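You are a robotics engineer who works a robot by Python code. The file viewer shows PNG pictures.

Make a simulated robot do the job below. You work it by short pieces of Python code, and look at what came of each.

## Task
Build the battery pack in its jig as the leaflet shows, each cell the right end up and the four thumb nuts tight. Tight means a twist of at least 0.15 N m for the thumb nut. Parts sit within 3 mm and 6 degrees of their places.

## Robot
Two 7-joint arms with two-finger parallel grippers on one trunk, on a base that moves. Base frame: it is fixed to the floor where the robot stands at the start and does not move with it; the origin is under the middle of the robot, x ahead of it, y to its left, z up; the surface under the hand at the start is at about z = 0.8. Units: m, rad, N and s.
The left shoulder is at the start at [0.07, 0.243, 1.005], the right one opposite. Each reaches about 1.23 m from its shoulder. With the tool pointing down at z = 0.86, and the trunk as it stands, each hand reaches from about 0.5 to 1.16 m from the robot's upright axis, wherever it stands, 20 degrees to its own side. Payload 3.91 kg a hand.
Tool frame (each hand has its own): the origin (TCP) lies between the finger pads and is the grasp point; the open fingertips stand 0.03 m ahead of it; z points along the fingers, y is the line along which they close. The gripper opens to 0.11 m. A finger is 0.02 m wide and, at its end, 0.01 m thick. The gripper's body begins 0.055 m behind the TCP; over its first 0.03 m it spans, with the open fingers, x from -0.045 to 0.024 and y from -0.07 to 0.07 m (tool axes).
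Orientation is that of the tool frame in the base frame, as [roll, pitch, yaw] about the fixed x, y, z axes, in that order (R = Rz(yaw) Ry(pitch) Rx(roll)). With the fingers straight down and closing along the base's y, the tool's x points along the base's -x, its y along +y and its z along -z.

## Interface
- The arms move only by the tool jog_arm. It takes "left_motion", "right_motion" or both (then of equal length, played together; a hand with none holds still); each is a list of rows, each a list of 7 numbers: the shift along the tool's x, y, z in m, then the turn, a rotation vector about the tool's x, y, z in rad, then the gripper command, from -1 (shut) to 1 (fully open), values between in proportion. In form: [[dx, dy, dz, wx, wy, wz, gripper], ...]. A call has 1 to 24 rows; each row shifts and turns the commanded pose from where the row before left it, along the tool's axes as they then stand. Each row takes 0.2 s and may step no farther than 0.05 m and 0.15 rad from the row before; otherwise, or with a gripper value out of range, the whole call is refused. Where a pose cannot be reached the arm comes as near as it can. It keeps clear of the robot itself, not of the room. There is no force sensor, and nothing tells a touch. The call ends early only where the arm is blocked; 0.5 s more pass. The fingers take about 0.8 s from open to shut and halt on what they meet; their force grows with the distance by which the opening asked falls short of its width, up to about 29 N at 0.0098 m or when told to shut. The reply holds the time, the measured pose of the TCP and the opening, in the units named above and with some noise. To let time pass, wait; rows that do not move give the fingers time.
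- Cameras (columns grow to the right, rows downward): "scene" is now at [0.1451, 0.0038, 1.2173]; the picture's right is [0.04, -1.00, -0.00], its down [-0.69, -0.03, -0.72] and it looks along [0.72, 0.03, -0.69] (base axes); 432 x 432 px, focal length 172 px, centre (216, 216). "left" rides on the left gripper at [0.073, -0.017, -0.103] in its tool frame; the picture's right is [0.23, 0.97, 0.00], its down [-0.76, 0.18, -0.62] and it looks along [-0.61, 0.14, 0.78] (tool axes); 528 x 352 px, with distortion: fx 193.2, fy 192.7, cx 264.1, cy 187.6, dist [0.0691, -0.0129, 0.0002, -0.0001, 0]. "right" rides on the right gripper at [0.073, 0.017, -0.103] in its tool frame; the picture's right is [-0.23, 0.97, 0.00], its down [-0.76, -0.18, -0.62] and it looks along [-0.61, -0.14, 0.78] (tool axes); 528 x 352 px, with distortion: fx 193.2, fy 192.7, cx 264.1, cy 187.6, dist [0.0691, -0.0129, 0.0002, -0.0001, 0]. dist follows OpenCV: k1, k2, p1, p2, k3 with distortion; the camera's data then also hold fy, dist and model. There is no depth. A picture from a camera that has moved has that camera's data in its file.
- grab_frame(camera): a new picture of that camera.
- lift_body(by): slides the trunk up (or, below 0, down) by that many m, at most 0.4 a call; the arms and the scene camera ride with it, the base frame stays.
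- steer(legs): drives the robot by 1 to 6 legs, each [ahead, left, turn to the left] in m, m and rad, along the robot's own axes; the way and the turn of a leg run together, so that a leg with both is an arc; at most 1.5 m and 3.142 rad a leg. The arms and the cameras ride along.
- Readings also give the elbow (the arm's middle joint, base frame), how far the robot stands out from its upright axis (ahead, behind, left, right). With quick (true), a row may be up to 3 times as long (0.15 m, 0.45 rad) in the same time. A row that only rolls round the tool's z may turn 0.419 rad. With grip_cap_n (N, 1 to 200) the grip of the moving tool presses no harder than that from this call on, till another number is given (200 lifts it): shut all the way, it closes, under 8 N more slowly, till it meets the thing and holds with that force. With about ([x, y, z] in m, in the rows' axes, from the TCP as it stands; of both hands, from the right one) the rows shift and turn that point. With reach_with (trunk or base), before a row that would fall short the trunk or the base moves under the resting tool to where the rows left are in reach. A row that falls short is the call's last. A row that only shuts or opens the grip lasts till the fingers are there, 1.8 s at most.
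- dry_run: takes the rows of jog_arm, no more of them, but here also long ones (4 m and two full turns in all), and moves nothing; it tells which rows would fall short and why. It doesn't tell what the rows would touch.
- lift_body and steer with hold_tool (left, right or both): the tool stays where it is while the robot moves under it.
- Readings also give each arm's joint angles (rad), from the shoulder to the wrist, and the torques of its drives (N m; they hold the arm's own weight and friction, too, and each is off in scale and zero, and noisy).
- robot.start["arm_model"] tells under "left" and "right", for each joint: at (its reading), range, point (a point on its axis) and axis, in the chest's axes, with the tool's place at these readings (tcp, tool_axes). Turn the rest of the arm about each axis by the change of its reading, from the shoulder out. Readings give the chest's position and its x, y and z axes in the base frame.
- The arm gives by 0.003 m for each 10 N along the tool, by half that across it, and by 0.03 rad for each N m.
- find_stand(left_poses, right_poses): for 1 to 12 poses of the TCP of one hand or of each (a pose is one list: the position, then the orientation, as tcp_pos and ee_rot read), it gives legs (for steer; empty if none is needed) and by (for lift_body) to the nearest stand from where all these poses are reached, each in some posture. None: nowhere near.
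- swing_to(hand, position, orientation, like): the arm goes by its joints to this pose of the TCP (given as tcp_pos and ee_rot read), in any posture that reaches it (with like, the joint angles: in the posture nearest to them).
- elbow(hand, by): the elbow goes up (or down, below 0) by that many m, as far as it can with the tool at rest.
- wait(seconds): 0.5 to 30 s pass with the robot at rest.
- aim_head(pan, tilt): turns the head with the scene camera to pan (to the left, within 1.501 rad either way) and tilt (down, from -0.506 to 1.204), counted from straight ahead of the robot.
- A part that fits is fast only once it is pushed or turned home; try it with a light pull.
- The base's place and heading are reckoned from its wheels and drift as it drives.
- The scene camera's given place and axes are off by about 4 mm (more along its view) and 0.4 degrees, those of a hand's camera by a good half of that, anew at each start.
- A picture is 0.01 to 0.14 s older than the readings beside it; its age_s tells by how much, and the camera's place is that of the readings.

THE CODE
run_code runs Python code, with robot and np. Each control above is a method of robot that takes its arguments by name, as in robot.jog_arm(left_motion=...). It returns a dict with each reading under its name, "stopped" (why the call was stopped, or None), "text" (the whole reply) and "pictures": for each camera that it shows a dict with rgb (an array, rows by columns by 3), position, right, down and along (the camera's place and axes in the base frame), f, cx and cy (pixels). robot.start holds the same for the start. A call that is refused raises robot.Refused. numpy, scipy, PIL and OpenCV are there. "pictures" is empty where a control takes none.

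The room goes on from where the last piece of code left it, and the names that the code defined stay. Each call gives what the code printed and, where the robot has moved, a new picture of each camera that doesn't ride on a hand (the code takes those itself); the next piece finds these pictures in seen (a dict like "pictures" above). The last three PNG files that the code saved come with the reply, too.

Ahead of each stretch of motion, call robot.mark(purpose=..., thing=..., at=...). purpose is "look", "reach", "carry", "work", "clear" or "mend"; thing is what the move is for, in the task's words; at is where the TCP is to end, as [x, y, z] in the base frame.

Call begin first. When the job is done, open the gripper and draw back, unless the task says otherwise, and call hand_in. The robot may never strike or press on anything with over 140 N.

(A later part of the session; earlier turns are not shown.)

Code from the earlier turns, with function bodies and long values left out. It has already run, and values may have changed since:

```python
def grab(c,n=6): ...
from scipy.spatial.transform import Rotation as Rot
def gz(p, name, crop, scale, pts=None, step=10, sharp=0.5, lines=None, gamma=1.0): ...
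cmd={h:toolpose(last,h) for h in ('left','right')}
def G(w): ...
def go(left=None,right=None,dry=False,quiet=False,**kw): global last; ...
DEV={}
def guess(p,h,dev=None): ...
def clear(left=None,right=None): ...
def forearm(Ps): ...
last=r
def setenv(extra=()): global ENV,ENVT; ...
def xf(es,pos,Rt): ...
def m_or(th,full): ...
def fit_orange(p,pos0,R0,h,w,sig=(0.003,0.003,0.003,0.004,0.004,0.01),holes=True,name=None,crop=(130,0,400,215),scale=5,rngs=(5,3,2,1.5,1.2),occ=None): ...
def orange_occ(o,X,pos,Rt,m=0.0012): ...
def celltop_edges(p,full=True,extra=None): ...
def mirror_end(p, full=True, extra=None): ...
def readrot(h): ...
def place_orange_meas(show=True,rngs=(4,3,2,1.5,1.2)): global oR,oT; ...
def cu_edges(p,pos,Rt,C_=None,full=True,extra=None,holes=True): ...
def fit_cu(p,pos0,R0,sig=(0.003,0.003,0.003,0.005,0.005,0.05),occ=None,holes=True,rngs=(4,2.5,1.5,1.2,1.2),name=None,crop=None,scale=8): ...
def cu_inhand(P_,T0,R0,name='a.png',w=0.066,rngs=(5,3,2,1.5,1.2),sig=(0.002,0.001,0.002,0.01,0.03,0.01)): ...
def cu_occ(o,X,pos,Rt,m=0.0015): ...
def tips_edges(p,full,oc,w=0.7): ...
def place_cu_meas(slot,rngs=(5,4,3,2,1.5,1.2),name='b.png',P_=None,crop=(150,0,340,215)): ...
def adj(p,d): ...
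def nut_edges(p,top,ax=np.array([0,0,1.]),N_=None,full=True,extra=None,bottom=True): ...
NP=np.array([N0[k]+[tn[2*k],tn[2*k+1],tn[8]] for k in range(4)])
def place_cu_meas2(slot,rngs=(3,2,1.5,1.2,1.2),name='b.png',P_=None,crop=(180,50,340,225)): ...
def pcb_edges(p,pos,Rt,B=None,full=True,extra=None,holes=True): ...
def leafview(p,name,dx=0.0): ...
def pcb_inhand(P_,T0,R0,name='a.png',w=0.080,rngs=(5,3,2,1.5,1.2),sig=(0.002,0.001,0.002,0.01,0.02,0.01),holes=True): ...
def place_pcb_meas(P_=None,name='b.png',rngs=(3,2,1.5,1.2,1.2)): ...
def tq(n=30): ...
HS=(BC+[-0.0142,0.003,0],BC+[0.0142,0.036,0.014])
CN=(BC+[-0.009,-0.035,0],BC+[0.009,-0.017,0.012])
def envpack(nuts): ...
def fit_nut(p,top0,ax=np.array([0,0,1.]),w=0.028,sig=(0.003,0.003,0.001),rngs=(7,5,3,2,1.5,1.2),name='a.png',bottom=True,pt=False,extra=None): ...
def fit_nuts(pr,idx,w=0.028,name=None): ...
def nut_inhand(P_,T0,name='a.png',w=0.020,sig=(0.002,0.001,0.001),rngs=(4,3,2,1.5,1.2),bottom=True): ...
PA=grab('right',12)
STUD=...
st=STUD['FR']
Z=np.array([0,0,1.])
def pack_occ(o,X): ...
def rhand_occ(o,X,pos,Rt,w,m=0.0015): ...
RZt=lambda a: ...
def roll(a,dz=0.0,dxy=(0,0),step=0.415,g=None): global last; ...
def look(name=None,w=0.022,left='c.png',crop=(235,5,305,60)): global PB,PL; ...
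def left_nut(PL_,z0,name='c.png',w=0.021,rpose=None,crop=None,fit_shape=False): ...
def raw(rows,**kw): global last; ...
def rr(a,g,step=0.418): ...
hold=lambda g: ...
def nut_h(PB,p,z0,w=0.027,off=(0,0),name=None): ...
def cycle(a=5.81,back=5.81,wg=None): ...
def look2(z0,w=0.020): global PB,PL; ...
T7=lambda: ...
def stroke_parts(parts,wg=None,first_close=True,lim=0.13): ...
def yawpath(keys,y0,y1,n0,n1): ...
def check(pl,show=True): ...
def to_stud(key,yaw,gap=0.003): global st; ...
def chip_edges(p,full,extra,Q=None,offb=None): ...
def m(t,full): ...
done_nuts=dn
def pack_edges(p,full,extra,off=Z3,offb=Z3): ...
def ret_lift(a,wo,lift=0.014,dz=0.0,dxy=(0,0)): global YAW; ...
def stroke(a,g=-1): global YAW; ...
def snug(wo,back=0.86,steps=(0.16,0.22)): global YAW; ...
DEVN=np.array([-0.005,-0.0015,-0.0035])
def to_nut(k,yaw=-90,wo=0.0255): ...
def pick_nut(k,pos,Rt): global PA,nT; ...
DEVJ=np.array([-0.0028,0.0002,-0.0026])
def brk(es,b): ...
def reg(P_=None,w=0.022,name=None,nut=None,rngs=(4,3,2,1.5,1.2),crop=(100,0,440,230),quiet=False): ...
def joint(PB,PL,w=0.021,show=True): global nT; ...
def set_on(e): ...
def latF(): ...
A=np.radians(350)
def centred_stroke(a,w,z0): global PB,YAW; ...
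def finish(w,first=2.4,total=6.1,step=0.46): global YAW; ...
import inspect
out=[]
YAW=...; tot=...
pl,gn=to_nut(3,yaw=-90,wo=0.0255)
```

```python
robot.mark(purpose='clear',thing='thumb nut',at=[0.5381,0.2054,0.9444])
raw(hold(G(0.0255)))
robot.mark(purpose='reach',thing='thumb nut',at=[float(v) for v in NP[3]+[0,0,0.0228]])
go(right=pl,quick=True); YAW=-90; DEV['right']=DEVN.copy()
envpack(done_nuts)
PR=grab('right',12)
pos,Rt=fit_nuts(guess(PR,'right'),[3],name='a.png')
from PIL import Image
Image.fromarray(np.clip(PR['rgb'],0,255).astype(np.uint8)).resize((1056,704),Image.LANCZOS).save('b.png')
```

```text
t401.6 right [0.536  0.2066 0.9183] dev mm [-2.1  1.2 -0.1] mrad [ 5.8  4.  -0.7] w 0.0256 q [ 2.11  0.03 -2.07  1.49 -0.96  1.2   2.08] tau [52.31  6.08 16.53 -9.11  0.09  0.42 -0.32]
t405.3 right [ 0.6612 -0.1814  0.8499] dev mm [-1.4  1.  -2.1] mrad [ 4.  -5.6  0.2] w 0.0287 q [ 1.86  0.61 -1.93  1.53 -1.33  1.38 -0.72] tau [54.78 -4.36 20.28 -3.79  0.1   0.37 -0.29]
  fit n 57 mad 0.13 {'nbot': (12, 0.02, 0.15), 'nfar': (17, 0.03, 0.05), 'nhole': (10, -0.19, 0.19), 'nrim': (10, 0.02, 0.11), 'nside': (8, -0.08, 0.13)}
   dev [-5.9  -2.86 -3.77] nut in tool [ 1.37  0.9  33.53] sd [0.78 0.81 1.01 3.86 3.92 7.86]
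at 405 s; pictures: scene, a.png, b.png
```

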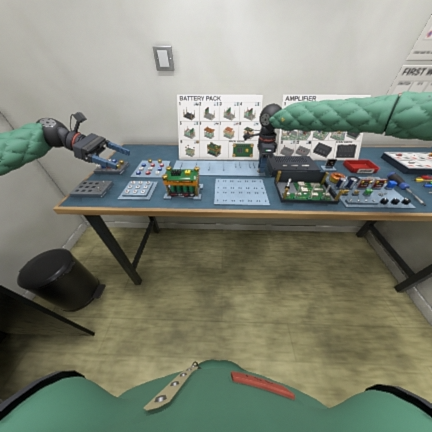

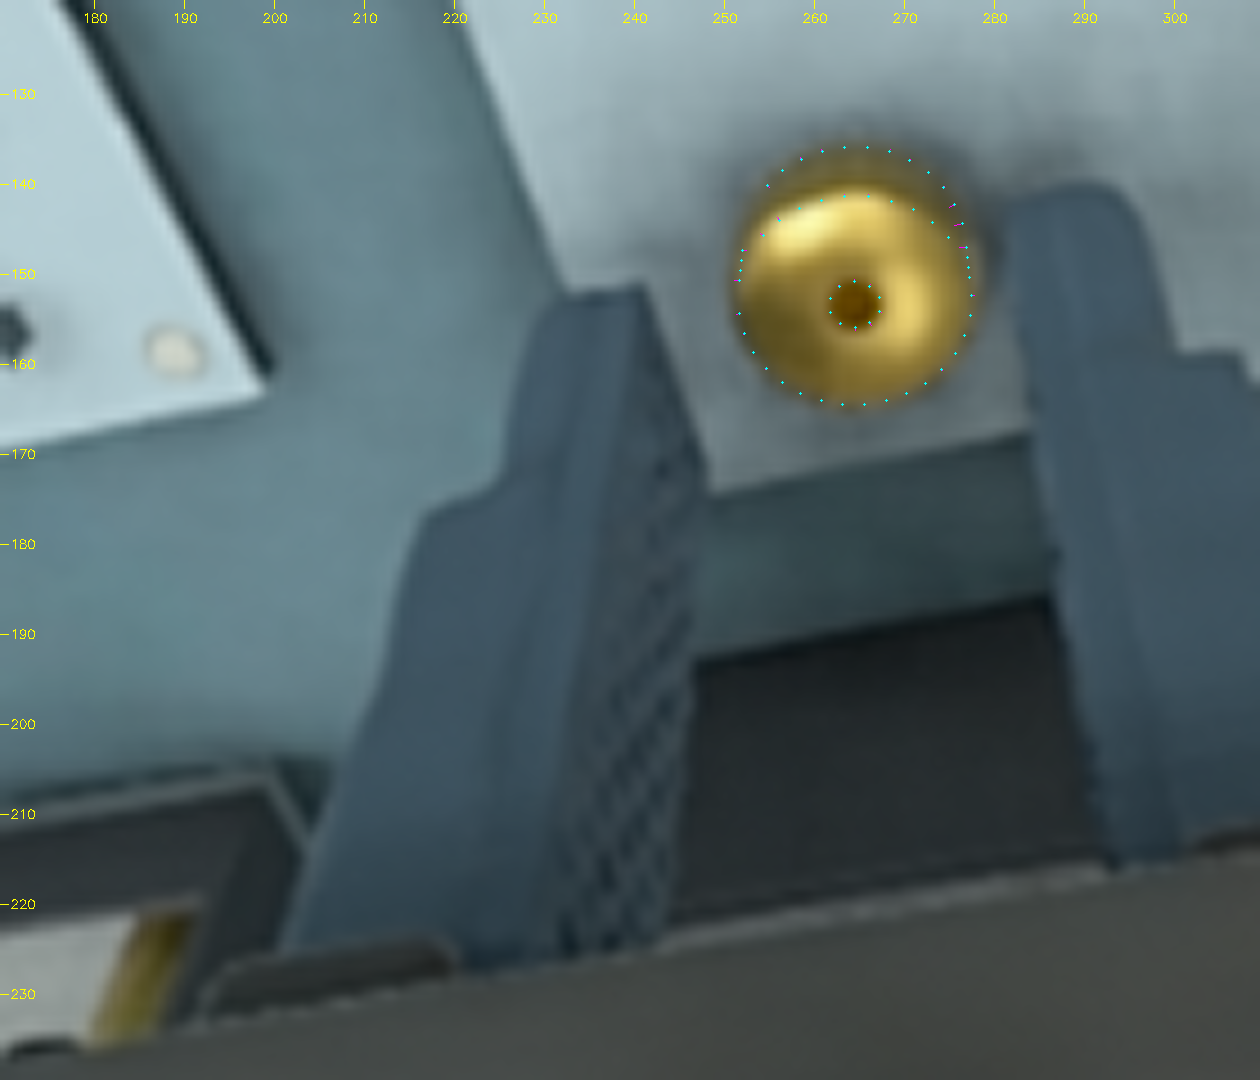

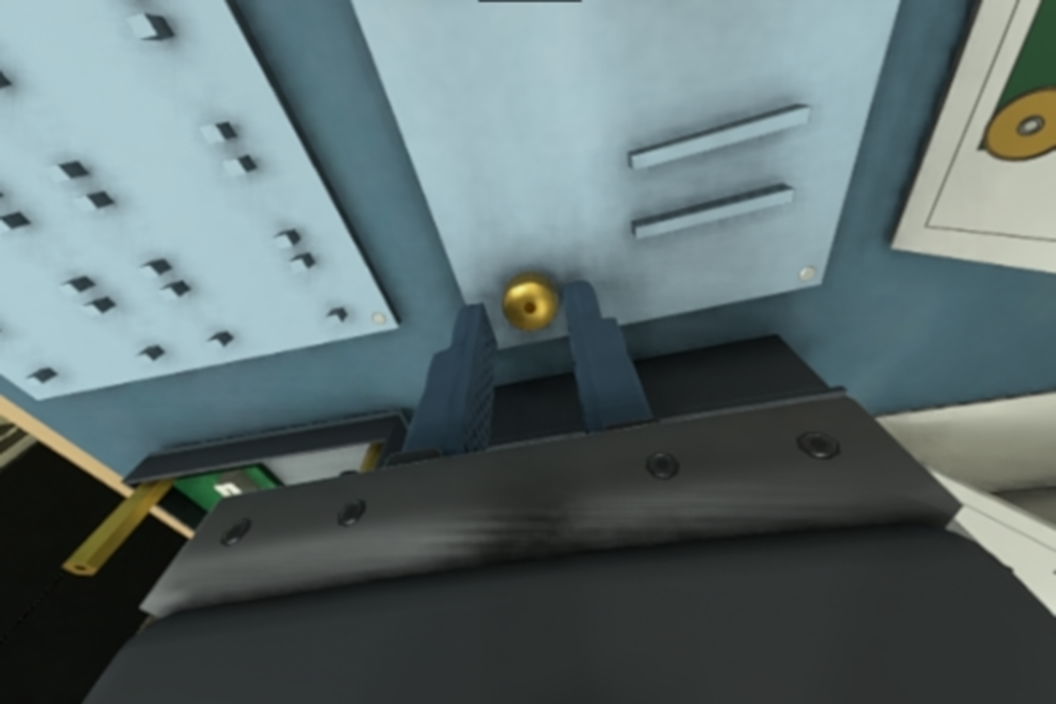

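```python
pick_nut(3,pos,Rt)
pl,hov=to_stud('NR',58,gap=0.002)
tr=check(pl); print([round(t[0][6],2) for t in tr])
gz(PA,'a.png',(225,125,305,190),12,gamma=0.7)
```

```text
t407.0 right [ 0.6617 -0.1804  0.8408] dev mm [-1.6  0.8 -2.1] mrad [ 2.  -3.6 -1.8] w 0.021 q [ 1.85  0.61 -1.94  1.53 -1.34  1.37 -0.72] tau [54.62 -4.41 20.43 -3.83  0.11  0.43 -0.3 ]
  fit n 49 mad 0.17 {'nbot': (11, -0.1, 0.17), 'nfar': (15, -0.07, 0.22), 'nhole': (10, -0.16, 0.16), 'nrim': (9, -0.03, 0.1), 'nside': (4, -0.42, 0.59)}
   nut in tool [ 1.39 -0.06 23.2 ] sd [0.51 0.19 0.84 0.08]
   nT [ 1.9654  0.0798 22.2   ]
forearm 0.203 q [ 1.83  0.34 -1.64  1.77 -1.32  1.54 -2.74] elbow [ 0.365 -0.39   1.127] steps 0.042 0.257
 Lbody [234 234 234 234 234 234 234 234 234 234 234 234 234 234]
 Lfing [149 149 149 149 149 149 149 149 149 149 149 149 149 149]
 Rbody [ 50  67 100 127 134 146 126 111 105 106 106 108  98  88]
 Rfing [ 15  27  43  74  96 101 104  95  61  38  25  24  14   5]
   L-R [442 440 423 403 384 369 336 307 265 235 207 192 188 183]
[np.float64(-0.73), np.float64(-0.88), np.float64(-1.04), np.float64(-1.22), np.float64(-1.4), np.float64(-1.58), np.float64(-1.77), np.float64(-1.95), np.float64(-2.13), np.float64(-2.3), np.float64(-2.47), np.float64(-2.62), np.float64(-2.75), np.float64(-2.74)]
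at 407 s; pictures: scene, a.png
```

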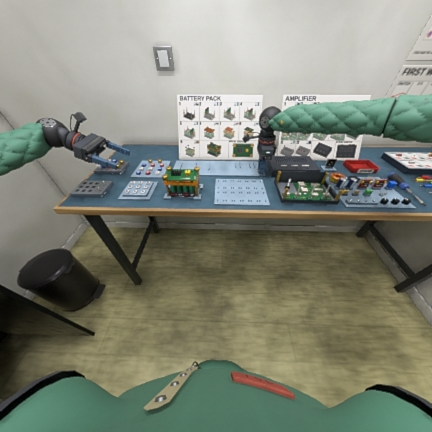

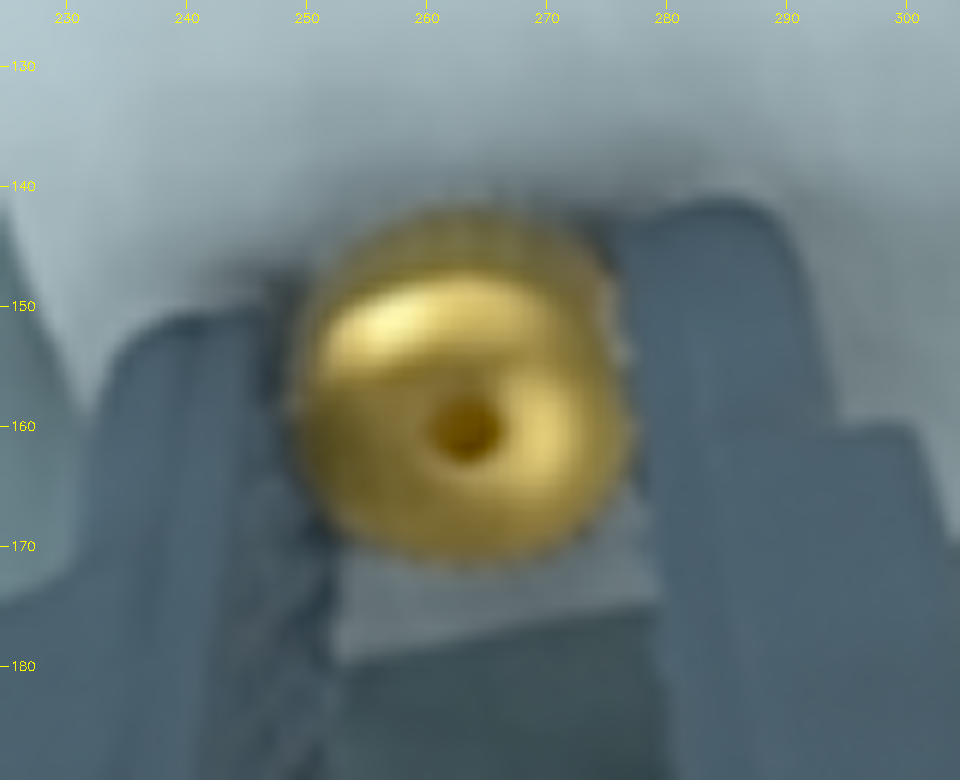

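```python
robot.mark(purpose='carry',thing='thumb nut',at=[float(v) for v in st+[0,0,0.028]])
go(right=pl,quick=True); YAW=58; DEV['right']=DEVJ.copy()
PB=grab('right',12); PL=grab('left',14)
e,T_=joint(PB,PL)
print(e*1000,T_*1000)
```

```text
t410.3 right [0.477  0.0987 0.9315] dev mm [-1.5  1.6 -0.5] mrad [ 6.9  3.5 -0.7] w 0.021 q [ 1.83  0.35 -1.65  1.78 -1.34  1.52 -2.73] tau [51.83  0.07 20.96 -3.81  0.19  0.5  -0.28]
  fit n 253 mad 0.19 {'Lnfar': (12, 0.03, 0.1), 'Lnhole': (7, 0.16, 0.16), 'Lnrim': (6, 0.15, 0.42), 'Lnside': (4, 0.19, 0.37), 'bx': (37, 0.08, 0.09), 'bx-1': (24, -0.51, 0.51), 'bx1': (17, -0.38, 0.4), 'by': (37, 0.18, 0.22), 'by-1': (3, -0.67, 0.67), 'by1': (20, 0.12, 0.37), 'chx': (3, -0.21, 0.21), 'chy': (2, 0.15, 0.15), 'nbot': (9, 0.25, 0.32), 'nfar': (16, 0.02, 0.07), 'nhole': (10, -0.04, 0.08), 'nrim': (10, -0.03, 0.25), 'nside': (3, -0.3, 0.3), 'screw': (33, -0.01, 0.23)}
   joint: dev [-2.77 -0.1  -3.13] nT [ 1.9   0.06 22.32] dr,dh [0.05 0.07] top-stud [ 0.09 -0.21 13.35] brk [-0.1 -0.3  0.5]
[ 0.0888 -0.2113 13.3484] [ 1.896   0.0616 22.3234]
at 410 s; pictures: scene, c.png
```

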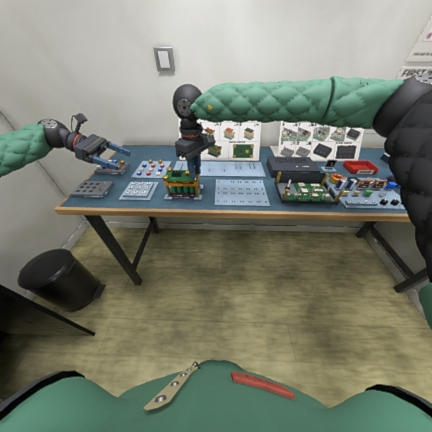

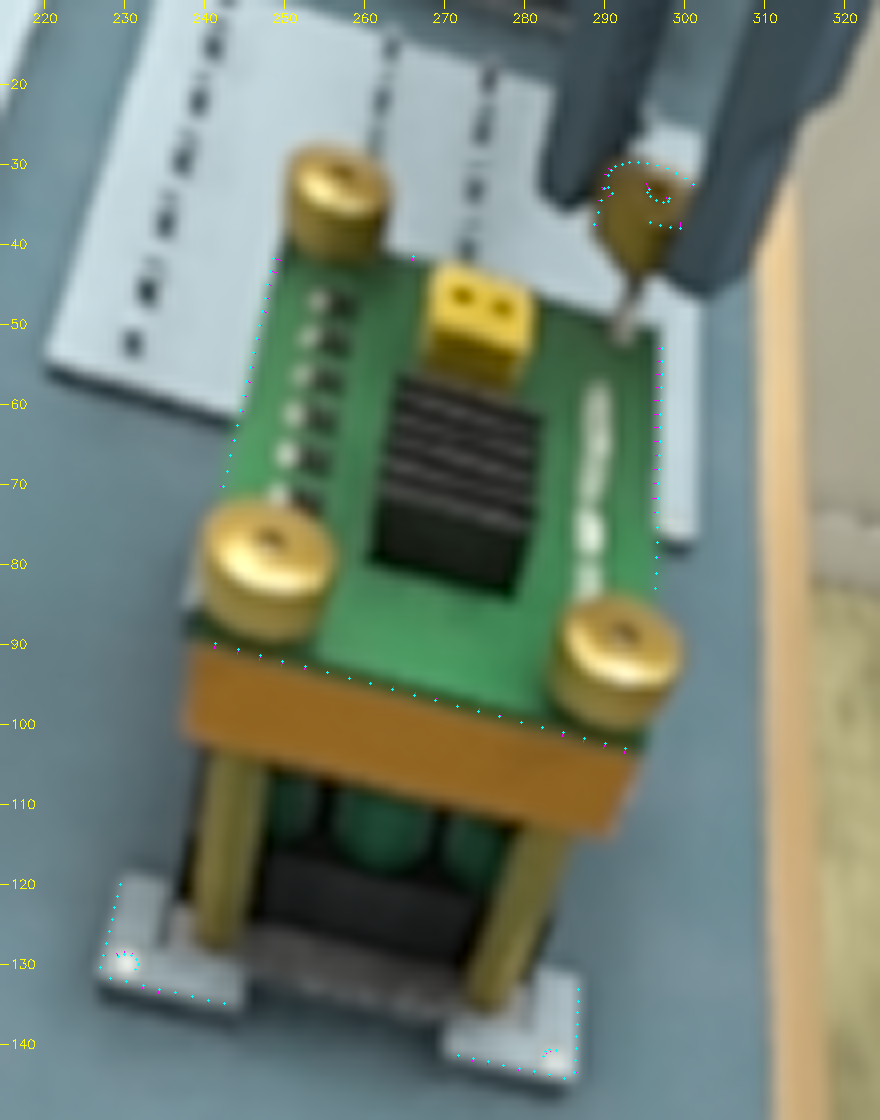

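```python
nT=T_.copy()
p,pos,Rt=set_on(e)
PL=grab('left',14); gz(PL,'a.png',(265,10,325,70),14)
print(last['right_joint torques'])
```

```text
t411.3 right [0.475  0.0969 0.926 ] dev mm [-3.4 -0.4  0.1] mrad [ 8.1  1.6 -1.7] w 0.021 q [ 1.82  0.35 -1.65  1.79 -1.35  1.51 -2.73] tau [51.13  0.11 19.93 -3.83 -0.08  0.65 -0.25]
   dev [-3.02  0.61 -3.12] mrad [0.9 0.  0.7] brk [ 0.1 -0.2  0.5] | tcp-stud [0.83 2.2  6.53] | held nut top-stud [-0.23  0.63  7.21]
t412.0 right [0.4752 0.0996 0.922 ] dev mm [-3.2  2.3  1.3] mrad [ 8.1  1.6 -1.7] w 0.021 q [ 1.81  0.35 -1.66  1.79 -1.35  1.51 -2.73] tau [47.54  1.5  16.31 -4.51 -0.57  0.94 -0.4 ]
   dev [-3.19  1.18 -1.24] mrad [ 0.3 -0.3 -0. ] brk [ 0.1 -0.  -0.1] | tcp-stud [0.67 2.76 3.21] | held nut top-stud [-0.39  1.18  3.88]
[47.54, 1.5, 16.31, -4.51, -0.57, 0.94, -0.4]
at 412 s; pictures: scene, a.png
```

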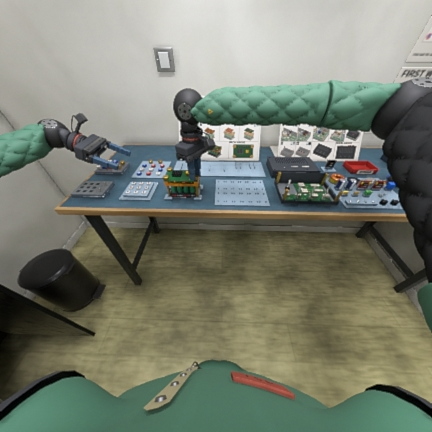

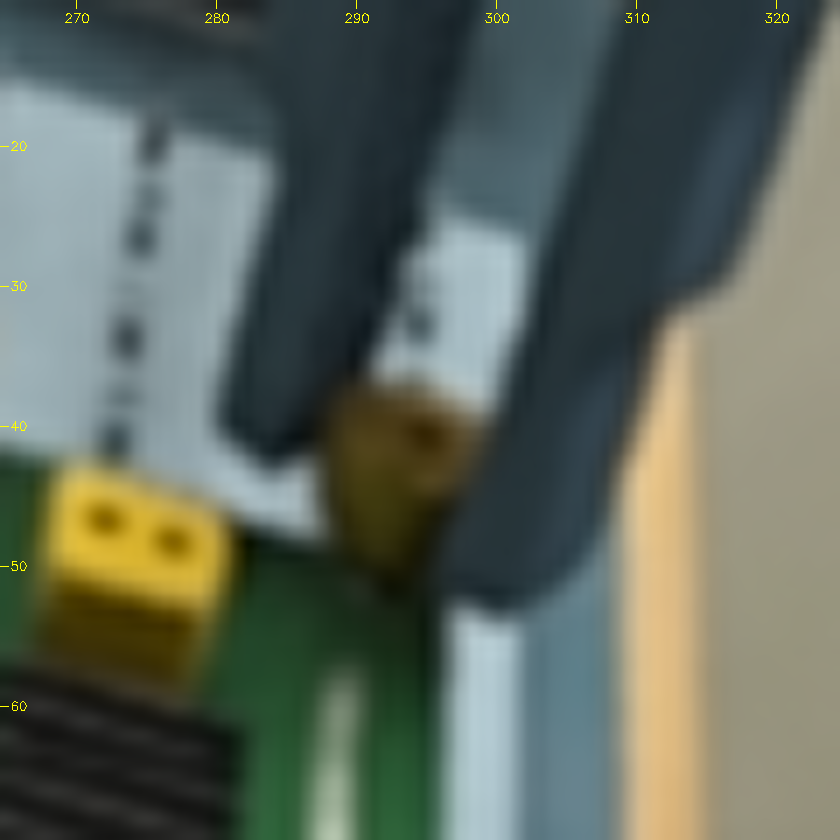

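```python
robot.mark(purpose='work',thing='thumb nut',at=[float(v) for v in st+[0,0,0.025]])
print('latF',latF())
p0_,R0_=cmd['right']; c0=p0_+R0_@np.r_[nT[:2],0]; n=15; pl=[]
for i in range(1,n+1):
    R_=R0_@RZt(A*i/n); pl.append((c0+np.array([0.0001,-0.0006,0])*min(1,i/2)-Z*0.0006*i/n-R_@np.r_[nT[:2],0],R_,-1))
go(right=pl,quick=True); YAW-=np.degrees(A)
print(T7(),latF())
look2(0.0035,0.021)
```

```text
latF [ 2.7998 -2.8426]
t415.5 right [0.4764 0.0986 0.9205] dev mm [-1.9  1.8  0.4] mrad [ 6.4  2.4 -4.2] w 0.021 q [ 2.42  0.05 -2.39  1.79 -0.65  0.9   2.97] tau [ 42.54   6.73   8.13 -10.93  -0.58   0.01  -0.39]
-0.09000000000000002 [ 4.2331 -0.3765]
   dev [-3.39  1.25 -1.48] mrad [ 0.1 -0.4  0.2] brk [ 0.  -0.2 -0.5] | tcp-stud [0.27 2.38 2.37] | held nut top-stud [-0.49  0.65  3.05]
  fit n 39 mad 0.36 {'nfar': (17, 0.06, 0.37), 'nhole': (7, 0.26, 0.44), 'nrim': (9, -0.22, 0.33), 'nside': (6, -0.31, 0.31)}
   right cam: nut top-stud [-0.29  0.23  4.09]
   left cam: nut top-stud [-0.02 -0.    3.77] sd 0.54 dr,dh [-0. -0.]
   elbow [0.2314, -0.2477, 1.3958]
at 415 s; pictures: scene, c.png, a.png
```

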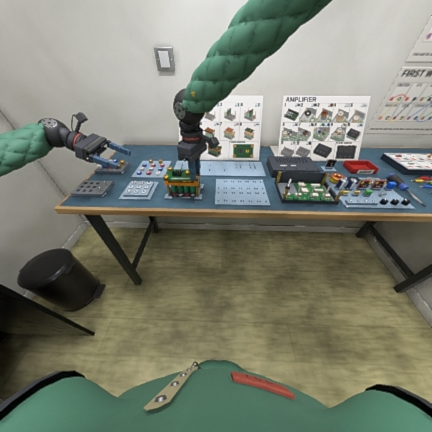

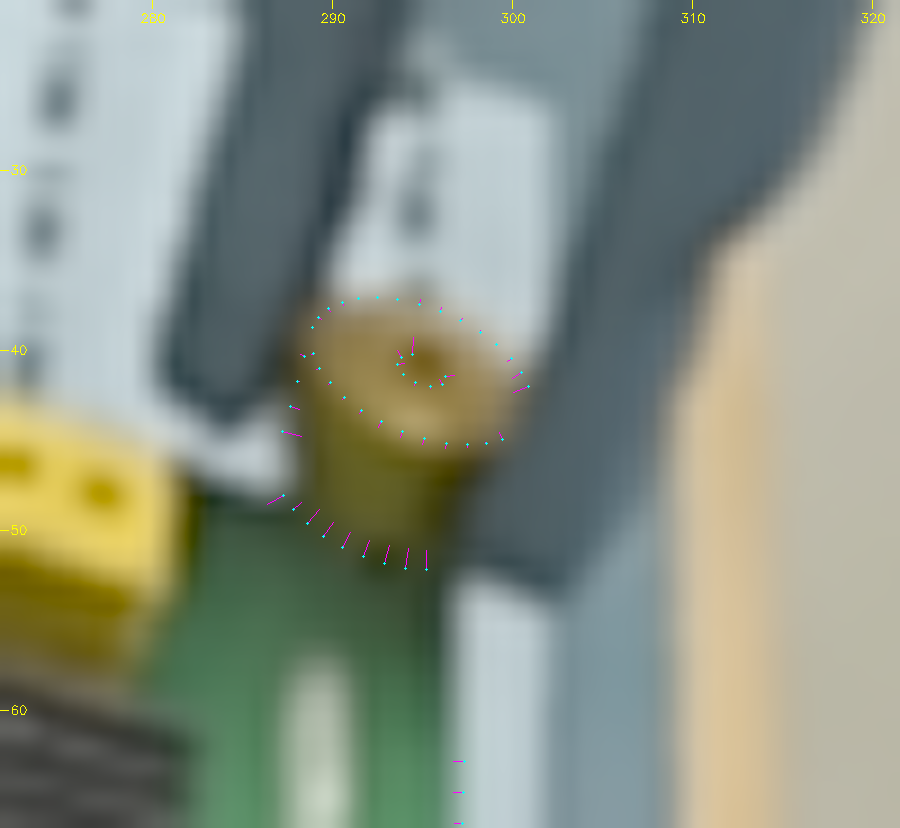

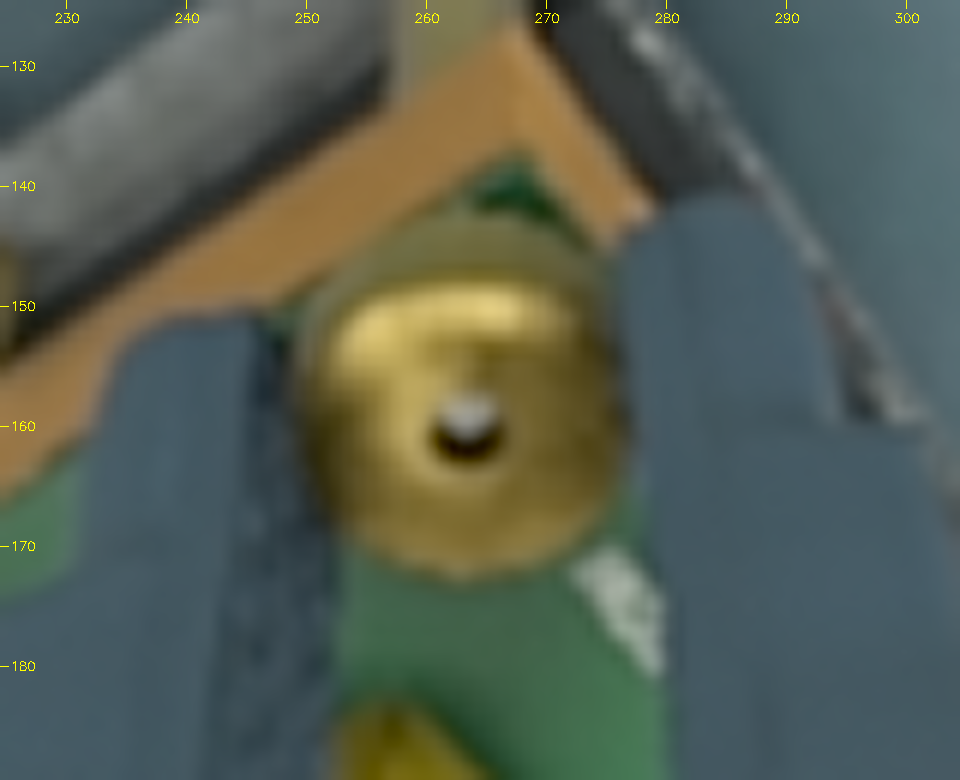

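```python
def ret_flat(a,wo,d=(0,0,0),chk=False):
    global YAW
    p0_,R0_=cmd['right'];n=int(np.ceil(a/0.42)); d=np.array(d,float)
    pl=[(p0_+d*min(1,i/3),R0_@RZt(-a*i/n),wo) for i in range(1,n+1)]
    if chk:
        D0=DEV['right'].copy(); DEV['right']=np.array([-0.003,0.0003,-0.0031]); clear(None,pl); DEV['right']=D0; return
    raw(hold(wo)); go(right=pl,quick=True); YAW+=np.degrees(a)
ret_flat(A,G(0.027),(-0.0004,-0.0014,0),chk=True)
print(CN,HS,st)
```

```text
Lbody [234 234 234 234 234 234 234 234 234 234 234 234 234 234 234]
 Lfing [149 149 149 149 149 149 149 149 149 149 149 149 149 149 149]
 Rbody [76 76 76 76 76 77 77 77 77 76 76 76 76 76 77]
 Rfing [5 4 5 4 5 5 5 5 5 5 5 5 5 5 5]
   L-R [208 189 175 175 186 181 185 170 162 160 181 181 183 173 181]
(array([0.4956, 0.1159, 0.8824]), array([0.5136, 0.1339, 0.8944])) (array([0.4904, 0.1539, 0.8824]), array([0.5188, 0.1869, 0.8964])) [0.4746 0.0957 0.8932]
at 415 s; pictures: none, as the robot has not moved
```

```python
ret_flat(A,G(0.027),(-0.0004,-0.0014,0))
centred_stroke(A,0.027,0.0033); print('T',T7(),latF())
look2(0.0028)
```

```text
t416.2 right [0.4769 0.0988 0.919 ] dev mm [-1.4  2.  -1.1] mrad [ 4.9  4.  -6.2] w 0.0271 q [ 2.42  0.05 -2.39  1.79 -0.65  0.9   2.97] tau [ 44.57   7.33  10.92 -10.43   0.07   0.38  -0.26]
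t419.6 right [0.4769 0.096  0.9192] dev mm [-1.   0.6 -0.9] mrad [1.9 3.  0.3] w 0.0271 q [ 1.81  0.35 -1.65  1.79 -1.36  1.52 -2.73] tau [52.04  0.21 20.84 -3.15  0.16  0.42 -0.21]
   dev [-2.51  0.32 -1.89] mrad [ 0.5 -0.2  0.6] brk [-0.  -0.  -1.9] | tcp-stud [0.75 0.07 1.96] | held nut top-stud [-0.31 -1.51  2.63]
t423.5 right [0.4764 0.0967 0.919 ] dev mm [-1.5  1.3 -1.1] mrad [ 6.5  0.1 -5.2] w 0.0198 q [ 2.4   0.07 -2.37  1.79 -0.68  0.92  3.  ] tau [ 48.81   8.96  10.14 -12.32  -0.32   1.37  -0.38]
T -0.08000000000000002 [-0.2274 -4.9569]
   dev [-2.7   0.94 -3.53] mrad [-0.3  0.1  0.4] brk [ 0.  -0.  -0.5] | tcp-stud [0.55 0.66 0.32] | held nut top-stud [-0.21 -1.08  0.99]
  fit n 32 mad 0.18 {'nfar': (14, 0.02, 0.11), 'nhole': (7, -0.11, 0.14), 'nrim': (8, -0.15, 0.24), 'nside': (3, -0.47, 0.47)}
   right cam: nut top-stud [0.01 0.02 4.08]
   left cam: nut top-stud [ 0.06 -0.    2.96] sd 0.55 dr,dh [ 0. -0.]
   elbow [0.2346, -0.2554, 1.3936]
at 423 s; pictures: scene, c.png, a.png
```

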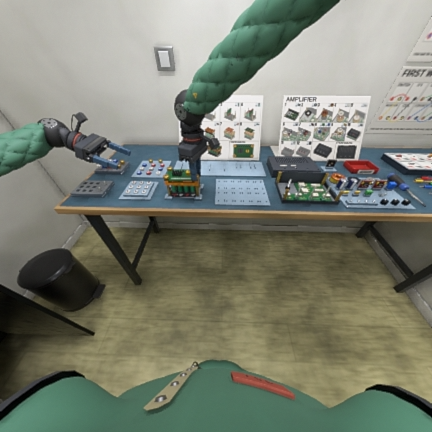

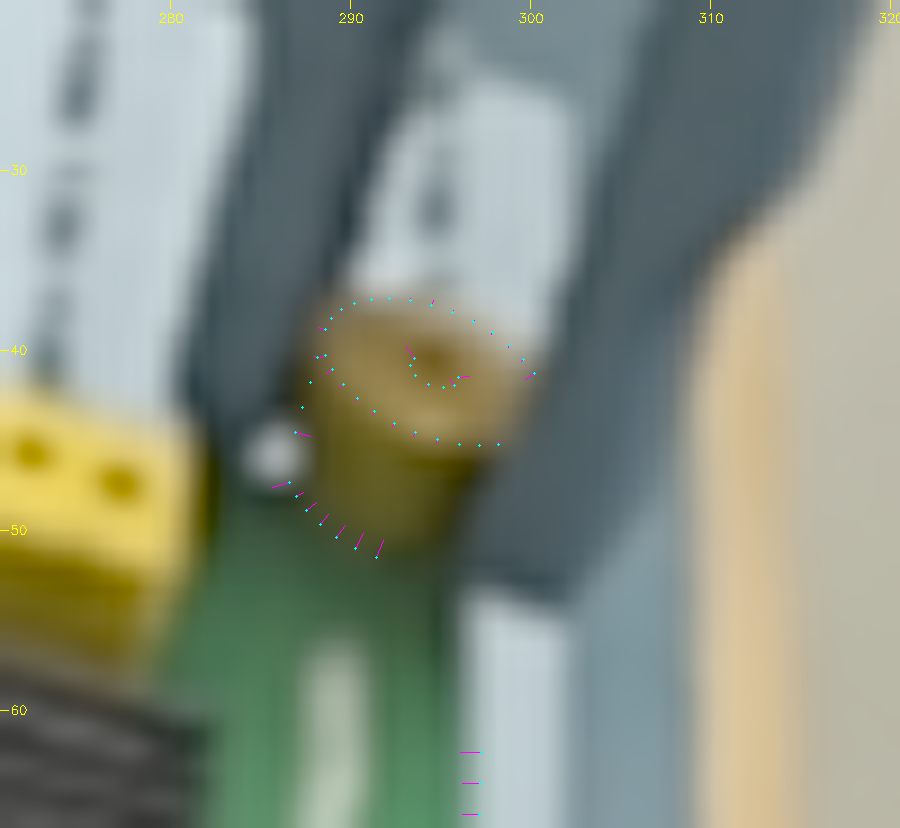

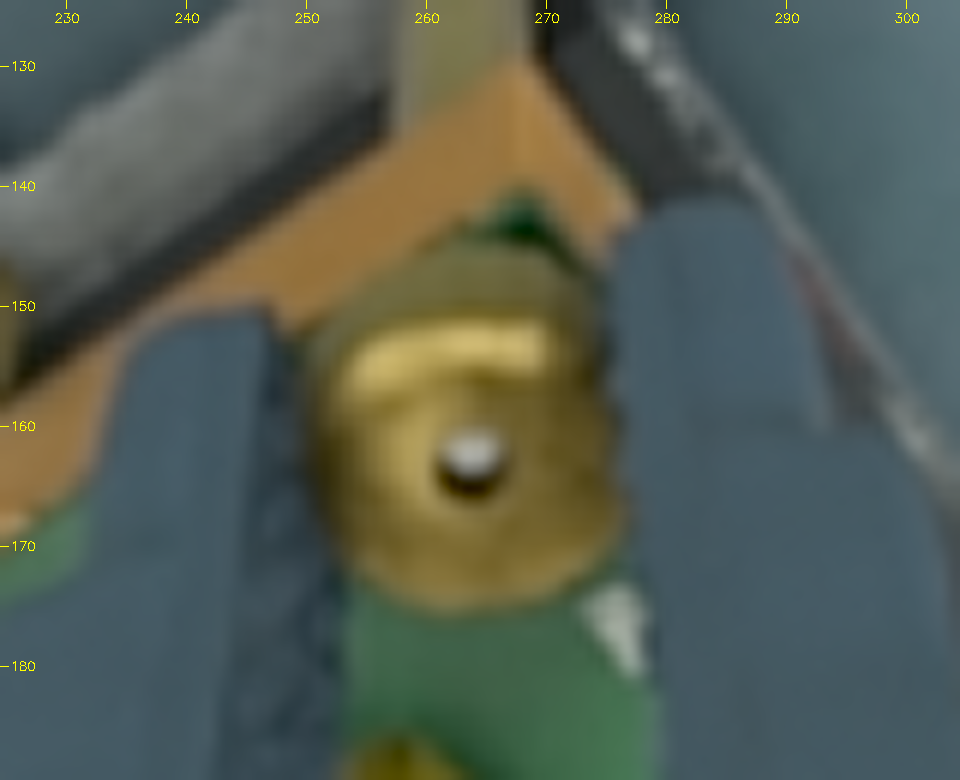

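```python
ret_flat(A,G(0.027),(-0.0003,-0.0002,-0.0002))
centred_stroke(A,0.027,0.003); print('T',T7(),latF())
look2(0.0022)
```

```text
t424.1 right [0.4755 0.0968 0.9221] dev mm [-2.4  1.4  2. ] mrad [ 6.6  5.5 -1.2] w 0.0263 q [ 2.4   0.07 -2.37  1.79 -0.68  0.92  2.99] tau [ 43.72   5.87  11.65 -10.42   0.24   0.5   -0.3 ]
t427.5 right [0.4761 0.0962 0.9193] dev mm [-1.5  1.  -0.6] mrad [4.7 3.7 2.3] w 0.0263 q [ 1.8   0.35 -1.64  1.79 -1.36  1.53 -2.73] tau [51.75 -0.84 20.85 -2.65  0.27  0.52 -0.18]
   dev [-2.23  0.66 -2.75] mrad [-0.7 -0.8  0.9] brk [ 0.   0.1 -2.2] | tcp-stud [0.74 0.18 0.89] | held nut top-stud [-0.32 -1.4   1.57]
t431.4 right [0.4758 0.0973 0.9197] dev mm [-1.8  2.1 -0.2] mrad [ 8.6 -2.8 -5.2] w 0.0197 q [ 2.39  0.09 -2.35  1.8  -0.72  0.92  3.02] tau [47.1   7.96 10.2  -9.42  0.06  1.57 -0.26]
T 0.03999999999999998 [-2.1398 -4.8975]
   dev [-2.    1.51 -3.19] mrad [-0.2 -0.5 -0.1] brk [-0.  -0.   0.3] | tcp-stud [0.97 1.04 0.45] | held nut top-stud [ 0.2  -0.7   1.13]
  fit n 32 mad 0.21 {'nfar': (14, -0.04, 0.1), 'nhole': (7, -0.31, 0.31), 'nrim': (8, -0.33, 0.34), 'nside': (3, -0.47, 0.47)}
   right cam: nut top-stud [ 0.06 -0.01  3.6 ]
   left cam: nut top-stud [ 0.02 -0.    2.19] sd 0.56 dr,dh [-0. -0.]
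   elbow [0.2389, -0.2664, 1.3865]
at 431 s; pictures: scene, c.png, a.png
```

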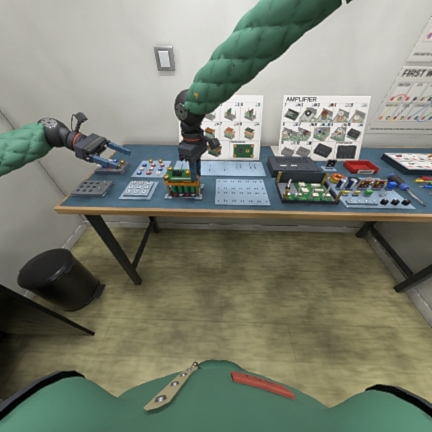

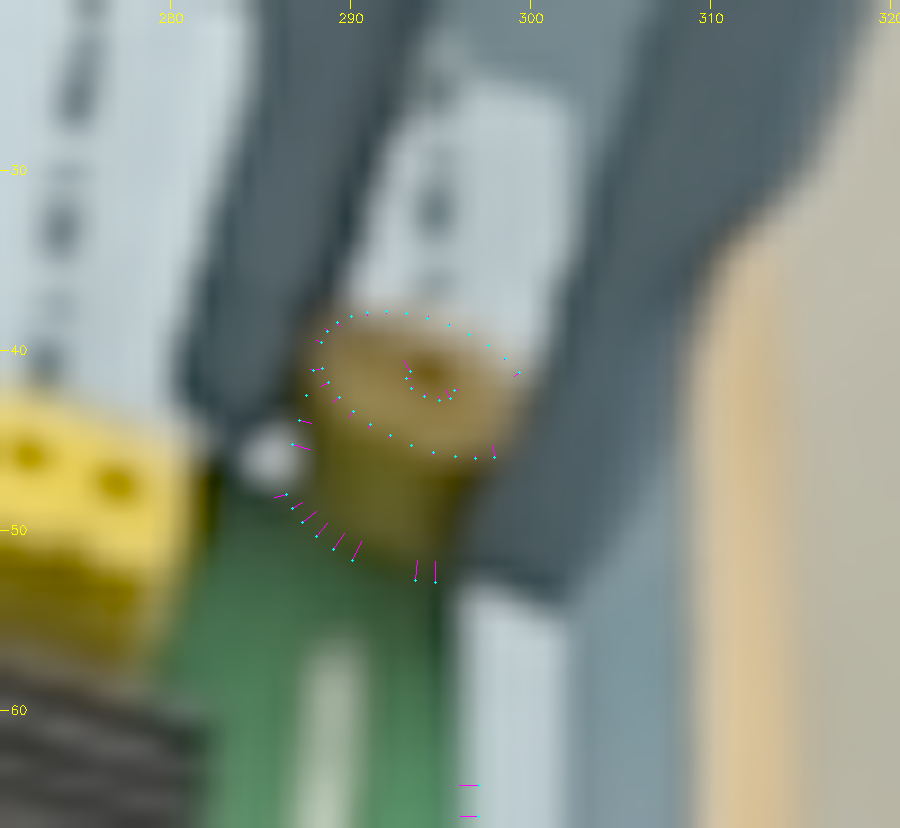

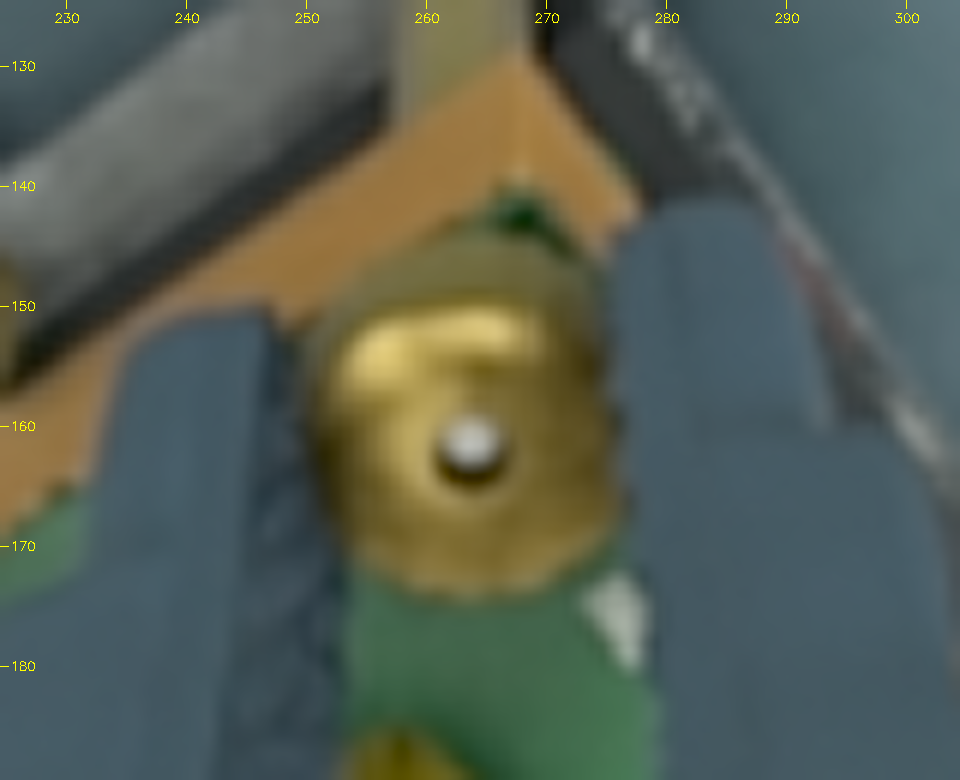

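```python
ret_flat(A,G(0.027),(-0.0004,-0.0003,0.0))
centred_stroke(A,0.027,0.0022); print('T',T7(),latF())
look2(0.0015)
```

```text
t432.2 right [0.4745 0.0966 0.9205] dev mm [-3.1  1.4  0.6] mrad [ 1.3 -2.2 -3.2] w 0.0262 q [ 2.39  0.08 -2.35  1.79 -0.72  0.93  3.02] tau [45.2   6.74 11.92 -9.89  0.05  0.54 -0.35]
t435.7 right [0.4753 0.0962 0.9196] dev mm [-1.9  1.3 -0.3] mrad [ 3.3  3.4 -0.7] w 0.0262 q [ 1.79  0.35 -1.63  1.79 -1.37  1.53 -2.73] tau [51.45 -0.57 20.71 -3.11  0.09  0.49 -0.23]
   dev [-2.04  0.48 -2.41] mrad [-1.1 -0.7  0.4] brk [ 0.   0.1 -1.2] | tcp-stud [ 0.53 -0.31  1.23] | held nut top-stud [-0.53 -1.89  1.91]
t439.6 right [0.475  0.096  0.9196] dev mm [-2.2  1.1 -0.3] mrad [ 5.4  2.7 -5.2] w 0.0191 q [ 2.39  0.09 -2.35  1.79 -0.71  0.93  3.02] tau [ 47.09   7.91  10.27 -11.3   -0.2    0.79  -0.37]
T -0.07 [ 0.5782 -2.2821]
   dev [-2.08  1.17 -3.41] mrad [-0.6 -0.3  0.1] brk [ 0. -0.  0.] | tcp-stud [0.48 0.39 0.23] | held nut top-stud [-0.29 -1.34  0.91]
  fit n 33 mad 0.23 {'nfar': (14, -0.08, 0.11), 'nhole': (7, -0.36, 0.36), 'nrim': (8, -0.07, 0.16), 'nside': (4, 0.53, 0.53)}
   right cam: nut top-stud [0.02 0.01 2.12]
   left cam: nut top-stud [ 0.02 -0.    1.59] sd 0.55 dr,dh [-0. -0.]
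   elbow [0.2372, -0.2647, 1.3846]
at 440 s; pictures: scene, c.png, a.png
```

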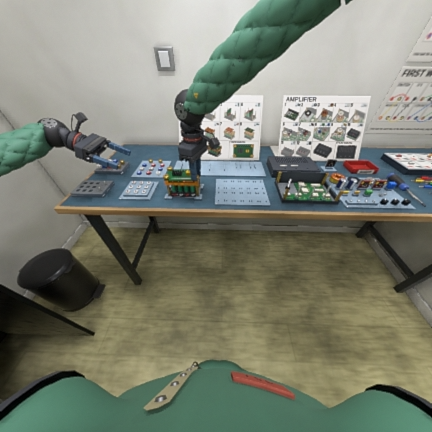

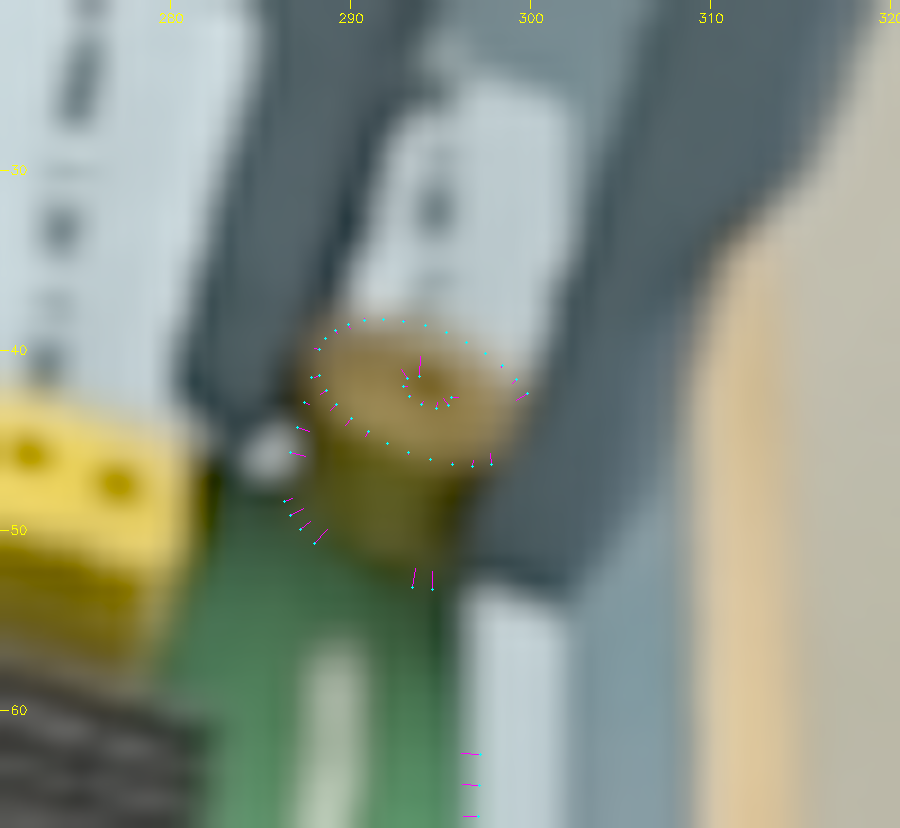

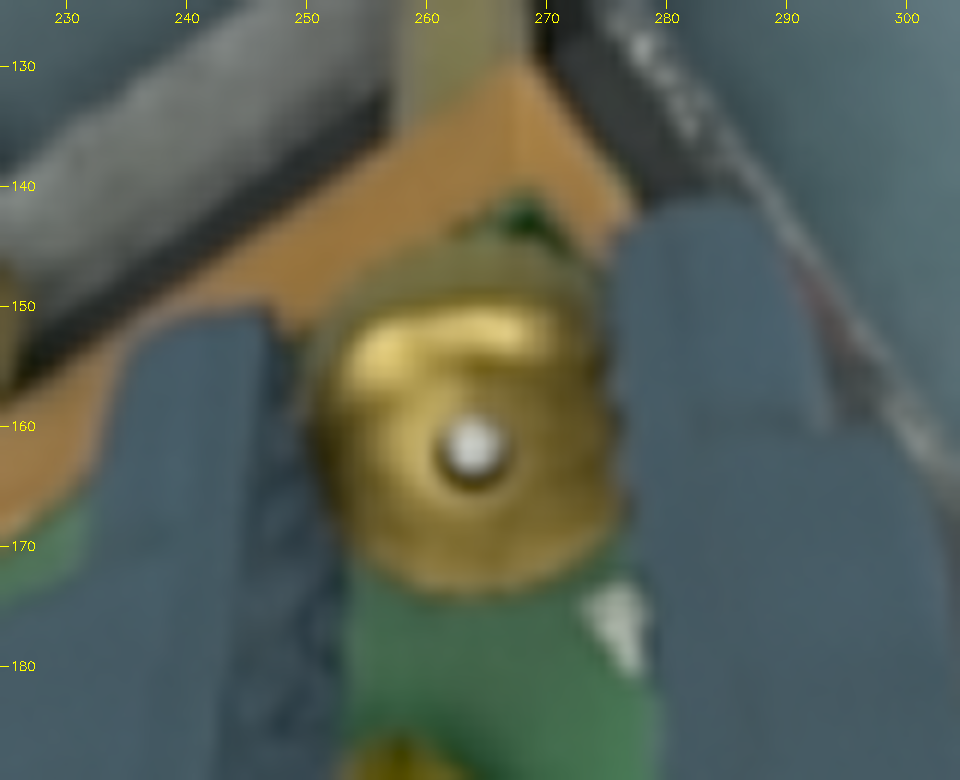

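```python
ret_flat(np.radians(315),G(0.027),(-0.0001,0.0,0.0))
centred_stroke(2.9,0.027,0.0015); tot=2.9; out=[(tot,last['right_grip_width'],round(T7(),2))]
def snug(tot,lim,out,step=0.3):
    global YAW
    while tot+step<=lim:
        raw(rr(step,-1,step)); YAW-=np.degrees(step); tot+=step
        out.append((round(tot,2),last['right_grip_width'],round(T7(),2)))
        if len(out)>=2 and out[-1][2]+out[-2][2]>=0.43: break
        if out[-1][1]>min(o[1] for o in out)+0.0007: break
    print(out); return tot
tot=snug(tot,5.55,out,0.33)
```

```text
t440.3 right [0.4756 0.0956 0.9197] dev mm [-1.6  0.7 -0.2] mrad [ 4.   4.4 -7.2] w 0.0264 q [ 2.39  0.08 -2.35  1.79 -0.71  0.93  3.02] tau [ 44.53   5.57  11.89 -10.3    0.09   0.55  -0.33]
t443.5 right [0.4747 0.0948 0.9197] dev mm [-2.4 -0.1 -0.2] mrad [ 1.4 -4.8  4.2] w 0.0264 q [ 1.84  0.35 -1.68  1.8  -1.34  1.5  -2.13] tau [51.45 -0.29 20.33 -3.83  0.26  0.37 -0.24]
   dev [-3.1  -0.92 -1.82] mrad [ 2.1 -1.1 -1. ] brk [-0.4 -0.2 -2.9] | tcp-stud [-0.61 -1.64  1.82] | held nut top-stud [-2.38 -2.32  2.5 ]
t446.1 right [0.4751 0.0969 0.9191] dev mm [-2.3  1.  -0.8] mrad [-3.3  0.1 -5. ] w 0.0196 q [ 2.06  0.29 -1.94  1.79 -1.15  1.27  0.7 ] tau [48.43  0.17 20.71 -6.3   0.26 -0.24 -0.09]
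t446.8 right [0.4751 0.0968 0.9191] dev mm [-2.3  0.9 -0.8] mrad [4.7 0.5 7. ] w 0.0196 q [ 2.09  0.28 -1.98  1.79 -1.13  1.24  1.01] tau [50.21  1.77 18.07 -7.66  0.17  0.42 -0.11]
t447.5 right [0.4751 0.0968 0.919 ] dev mm [-2.3  0.9 -0.9] mrad [ 3.6 -0.1  6. ] w 0.0196 q [ 2.13  0.27 -2.02  1.79 -1.09  1.2   1.32] tau [49.47  1.64 18.46 -7.34  0.26  0.02 -0.14]
t448.1 right [0.4739 0.0973 0.92  ] dev mm [-3.5  1.4  0.1] mrad [4.4 1.6 5. ] w 0.0197 q [ 2.17  0.24 -2.07  1.79 -1.04  1.16  1.62] tau [49.23  2.54 18.21 -9.66 -0.21 -0.28 -0.09]
t448.7 right [0.474  0.0972 0.9199] dev mm [-3.4  1.3  0. ] mrad [ 4.1 -0.7  8. ] w 0.0198 q [ 2.2   0.22 -2.12  1.79 -1.    1.12  1.93] tau [ 49.57   3.96  16.67 -10.68  -0.17  -0.2   -0.08]
[(2.9, 0.0196, 0.21), (3.23, 0.0196, 0.19), (3.56, 0.0196, 0.16), (3.89, 0.0197, 0.21), (4.22, 0.0198, 0.22)]
at 449 s; pictures: scene
```

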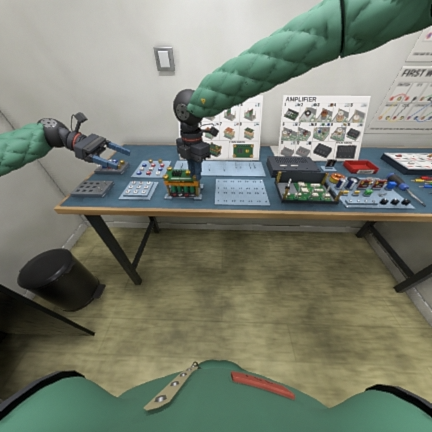

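```python
out=[]
for i in range(3):
    raw(rr(0.33,-1,0.33)); YAW-=np.degrees(0.33); tot+=0.33
    out.append((round(tot,2),last['right_grip_width'],round(T7(),2)))
    if out[-1][1]>=0.0203 or out[-1][2]>=0.25: break
print(out,last['right_joint angles'][6],YAW)
```

```text
t449.4 right [0.4754 0.0965 0.9185] dev mm [-2.   0.6 -1.4] mrad [-2.5 -3.5 -3. ] w 0.0211 q [ 2.26  0.19 -2.18  1.79 -0.94  1.07  2.23] tau [ 49.45   4.14  17.82 -10.79  -0.08  -0.33  -0.22]
[(4.55, 0.0211, 0.08)] 2.229 -237.6957967845246
at 449 s; pictures: scene
```

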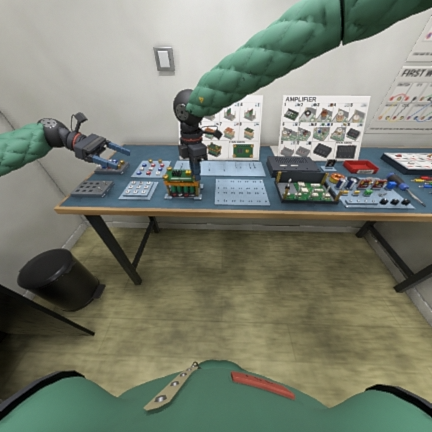

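```python
done_nuts.append(STUD['NR']+[0,0,0.001]); envpack(done_nuts)
st=STUD['FR']; s0=cmd['right'][0]; D0=np.array([-0.0027,0.0,-0.0026])
hov=st+[0,0,0.023+0.012]-D0
keys=[(2,s0+[0,0,0.015],G(0.028)),(1,s0+[0.012,0,0.02],None),(2,hov+[-0.008,0,0.007],None),(2,hov,None)]
pl=yawpath(keys,YAW,-100,0,1)
DEV['right']=D0.copy(); tr=check(pl)
for p in pl: print(np.round(p[0],4))
```

```text
forearm 0.309 q [ 1.95  0.3  -1.83  1.63 -1.21  1.42 -0.13] elbow [ 0.354 -0.366  1.183] steps 0.021 0.472
 Lbody [234 234 234 234 234 234 234]
 Lfing [149 149 149 149 149 149 149]
 Rbody [82 91 96 95 94 91 88]
 Rfing [ 4  9 13 12 11  8  7]
   L-R [175 178 188 188 180 170 169]
[0.4774 0.0959 0.9264]
[0.4774 0.0959 0.9349]
[0.4894 0.0959 0.9399]
[0.5107 0.0958 0.9391]
[0.5293 0.0957 0.9378]
[0.5345 0.0957 0.9341]
[0.5373 0.0957 0.9308]
at 449 s; pictures: none, as the robot has not moved
```

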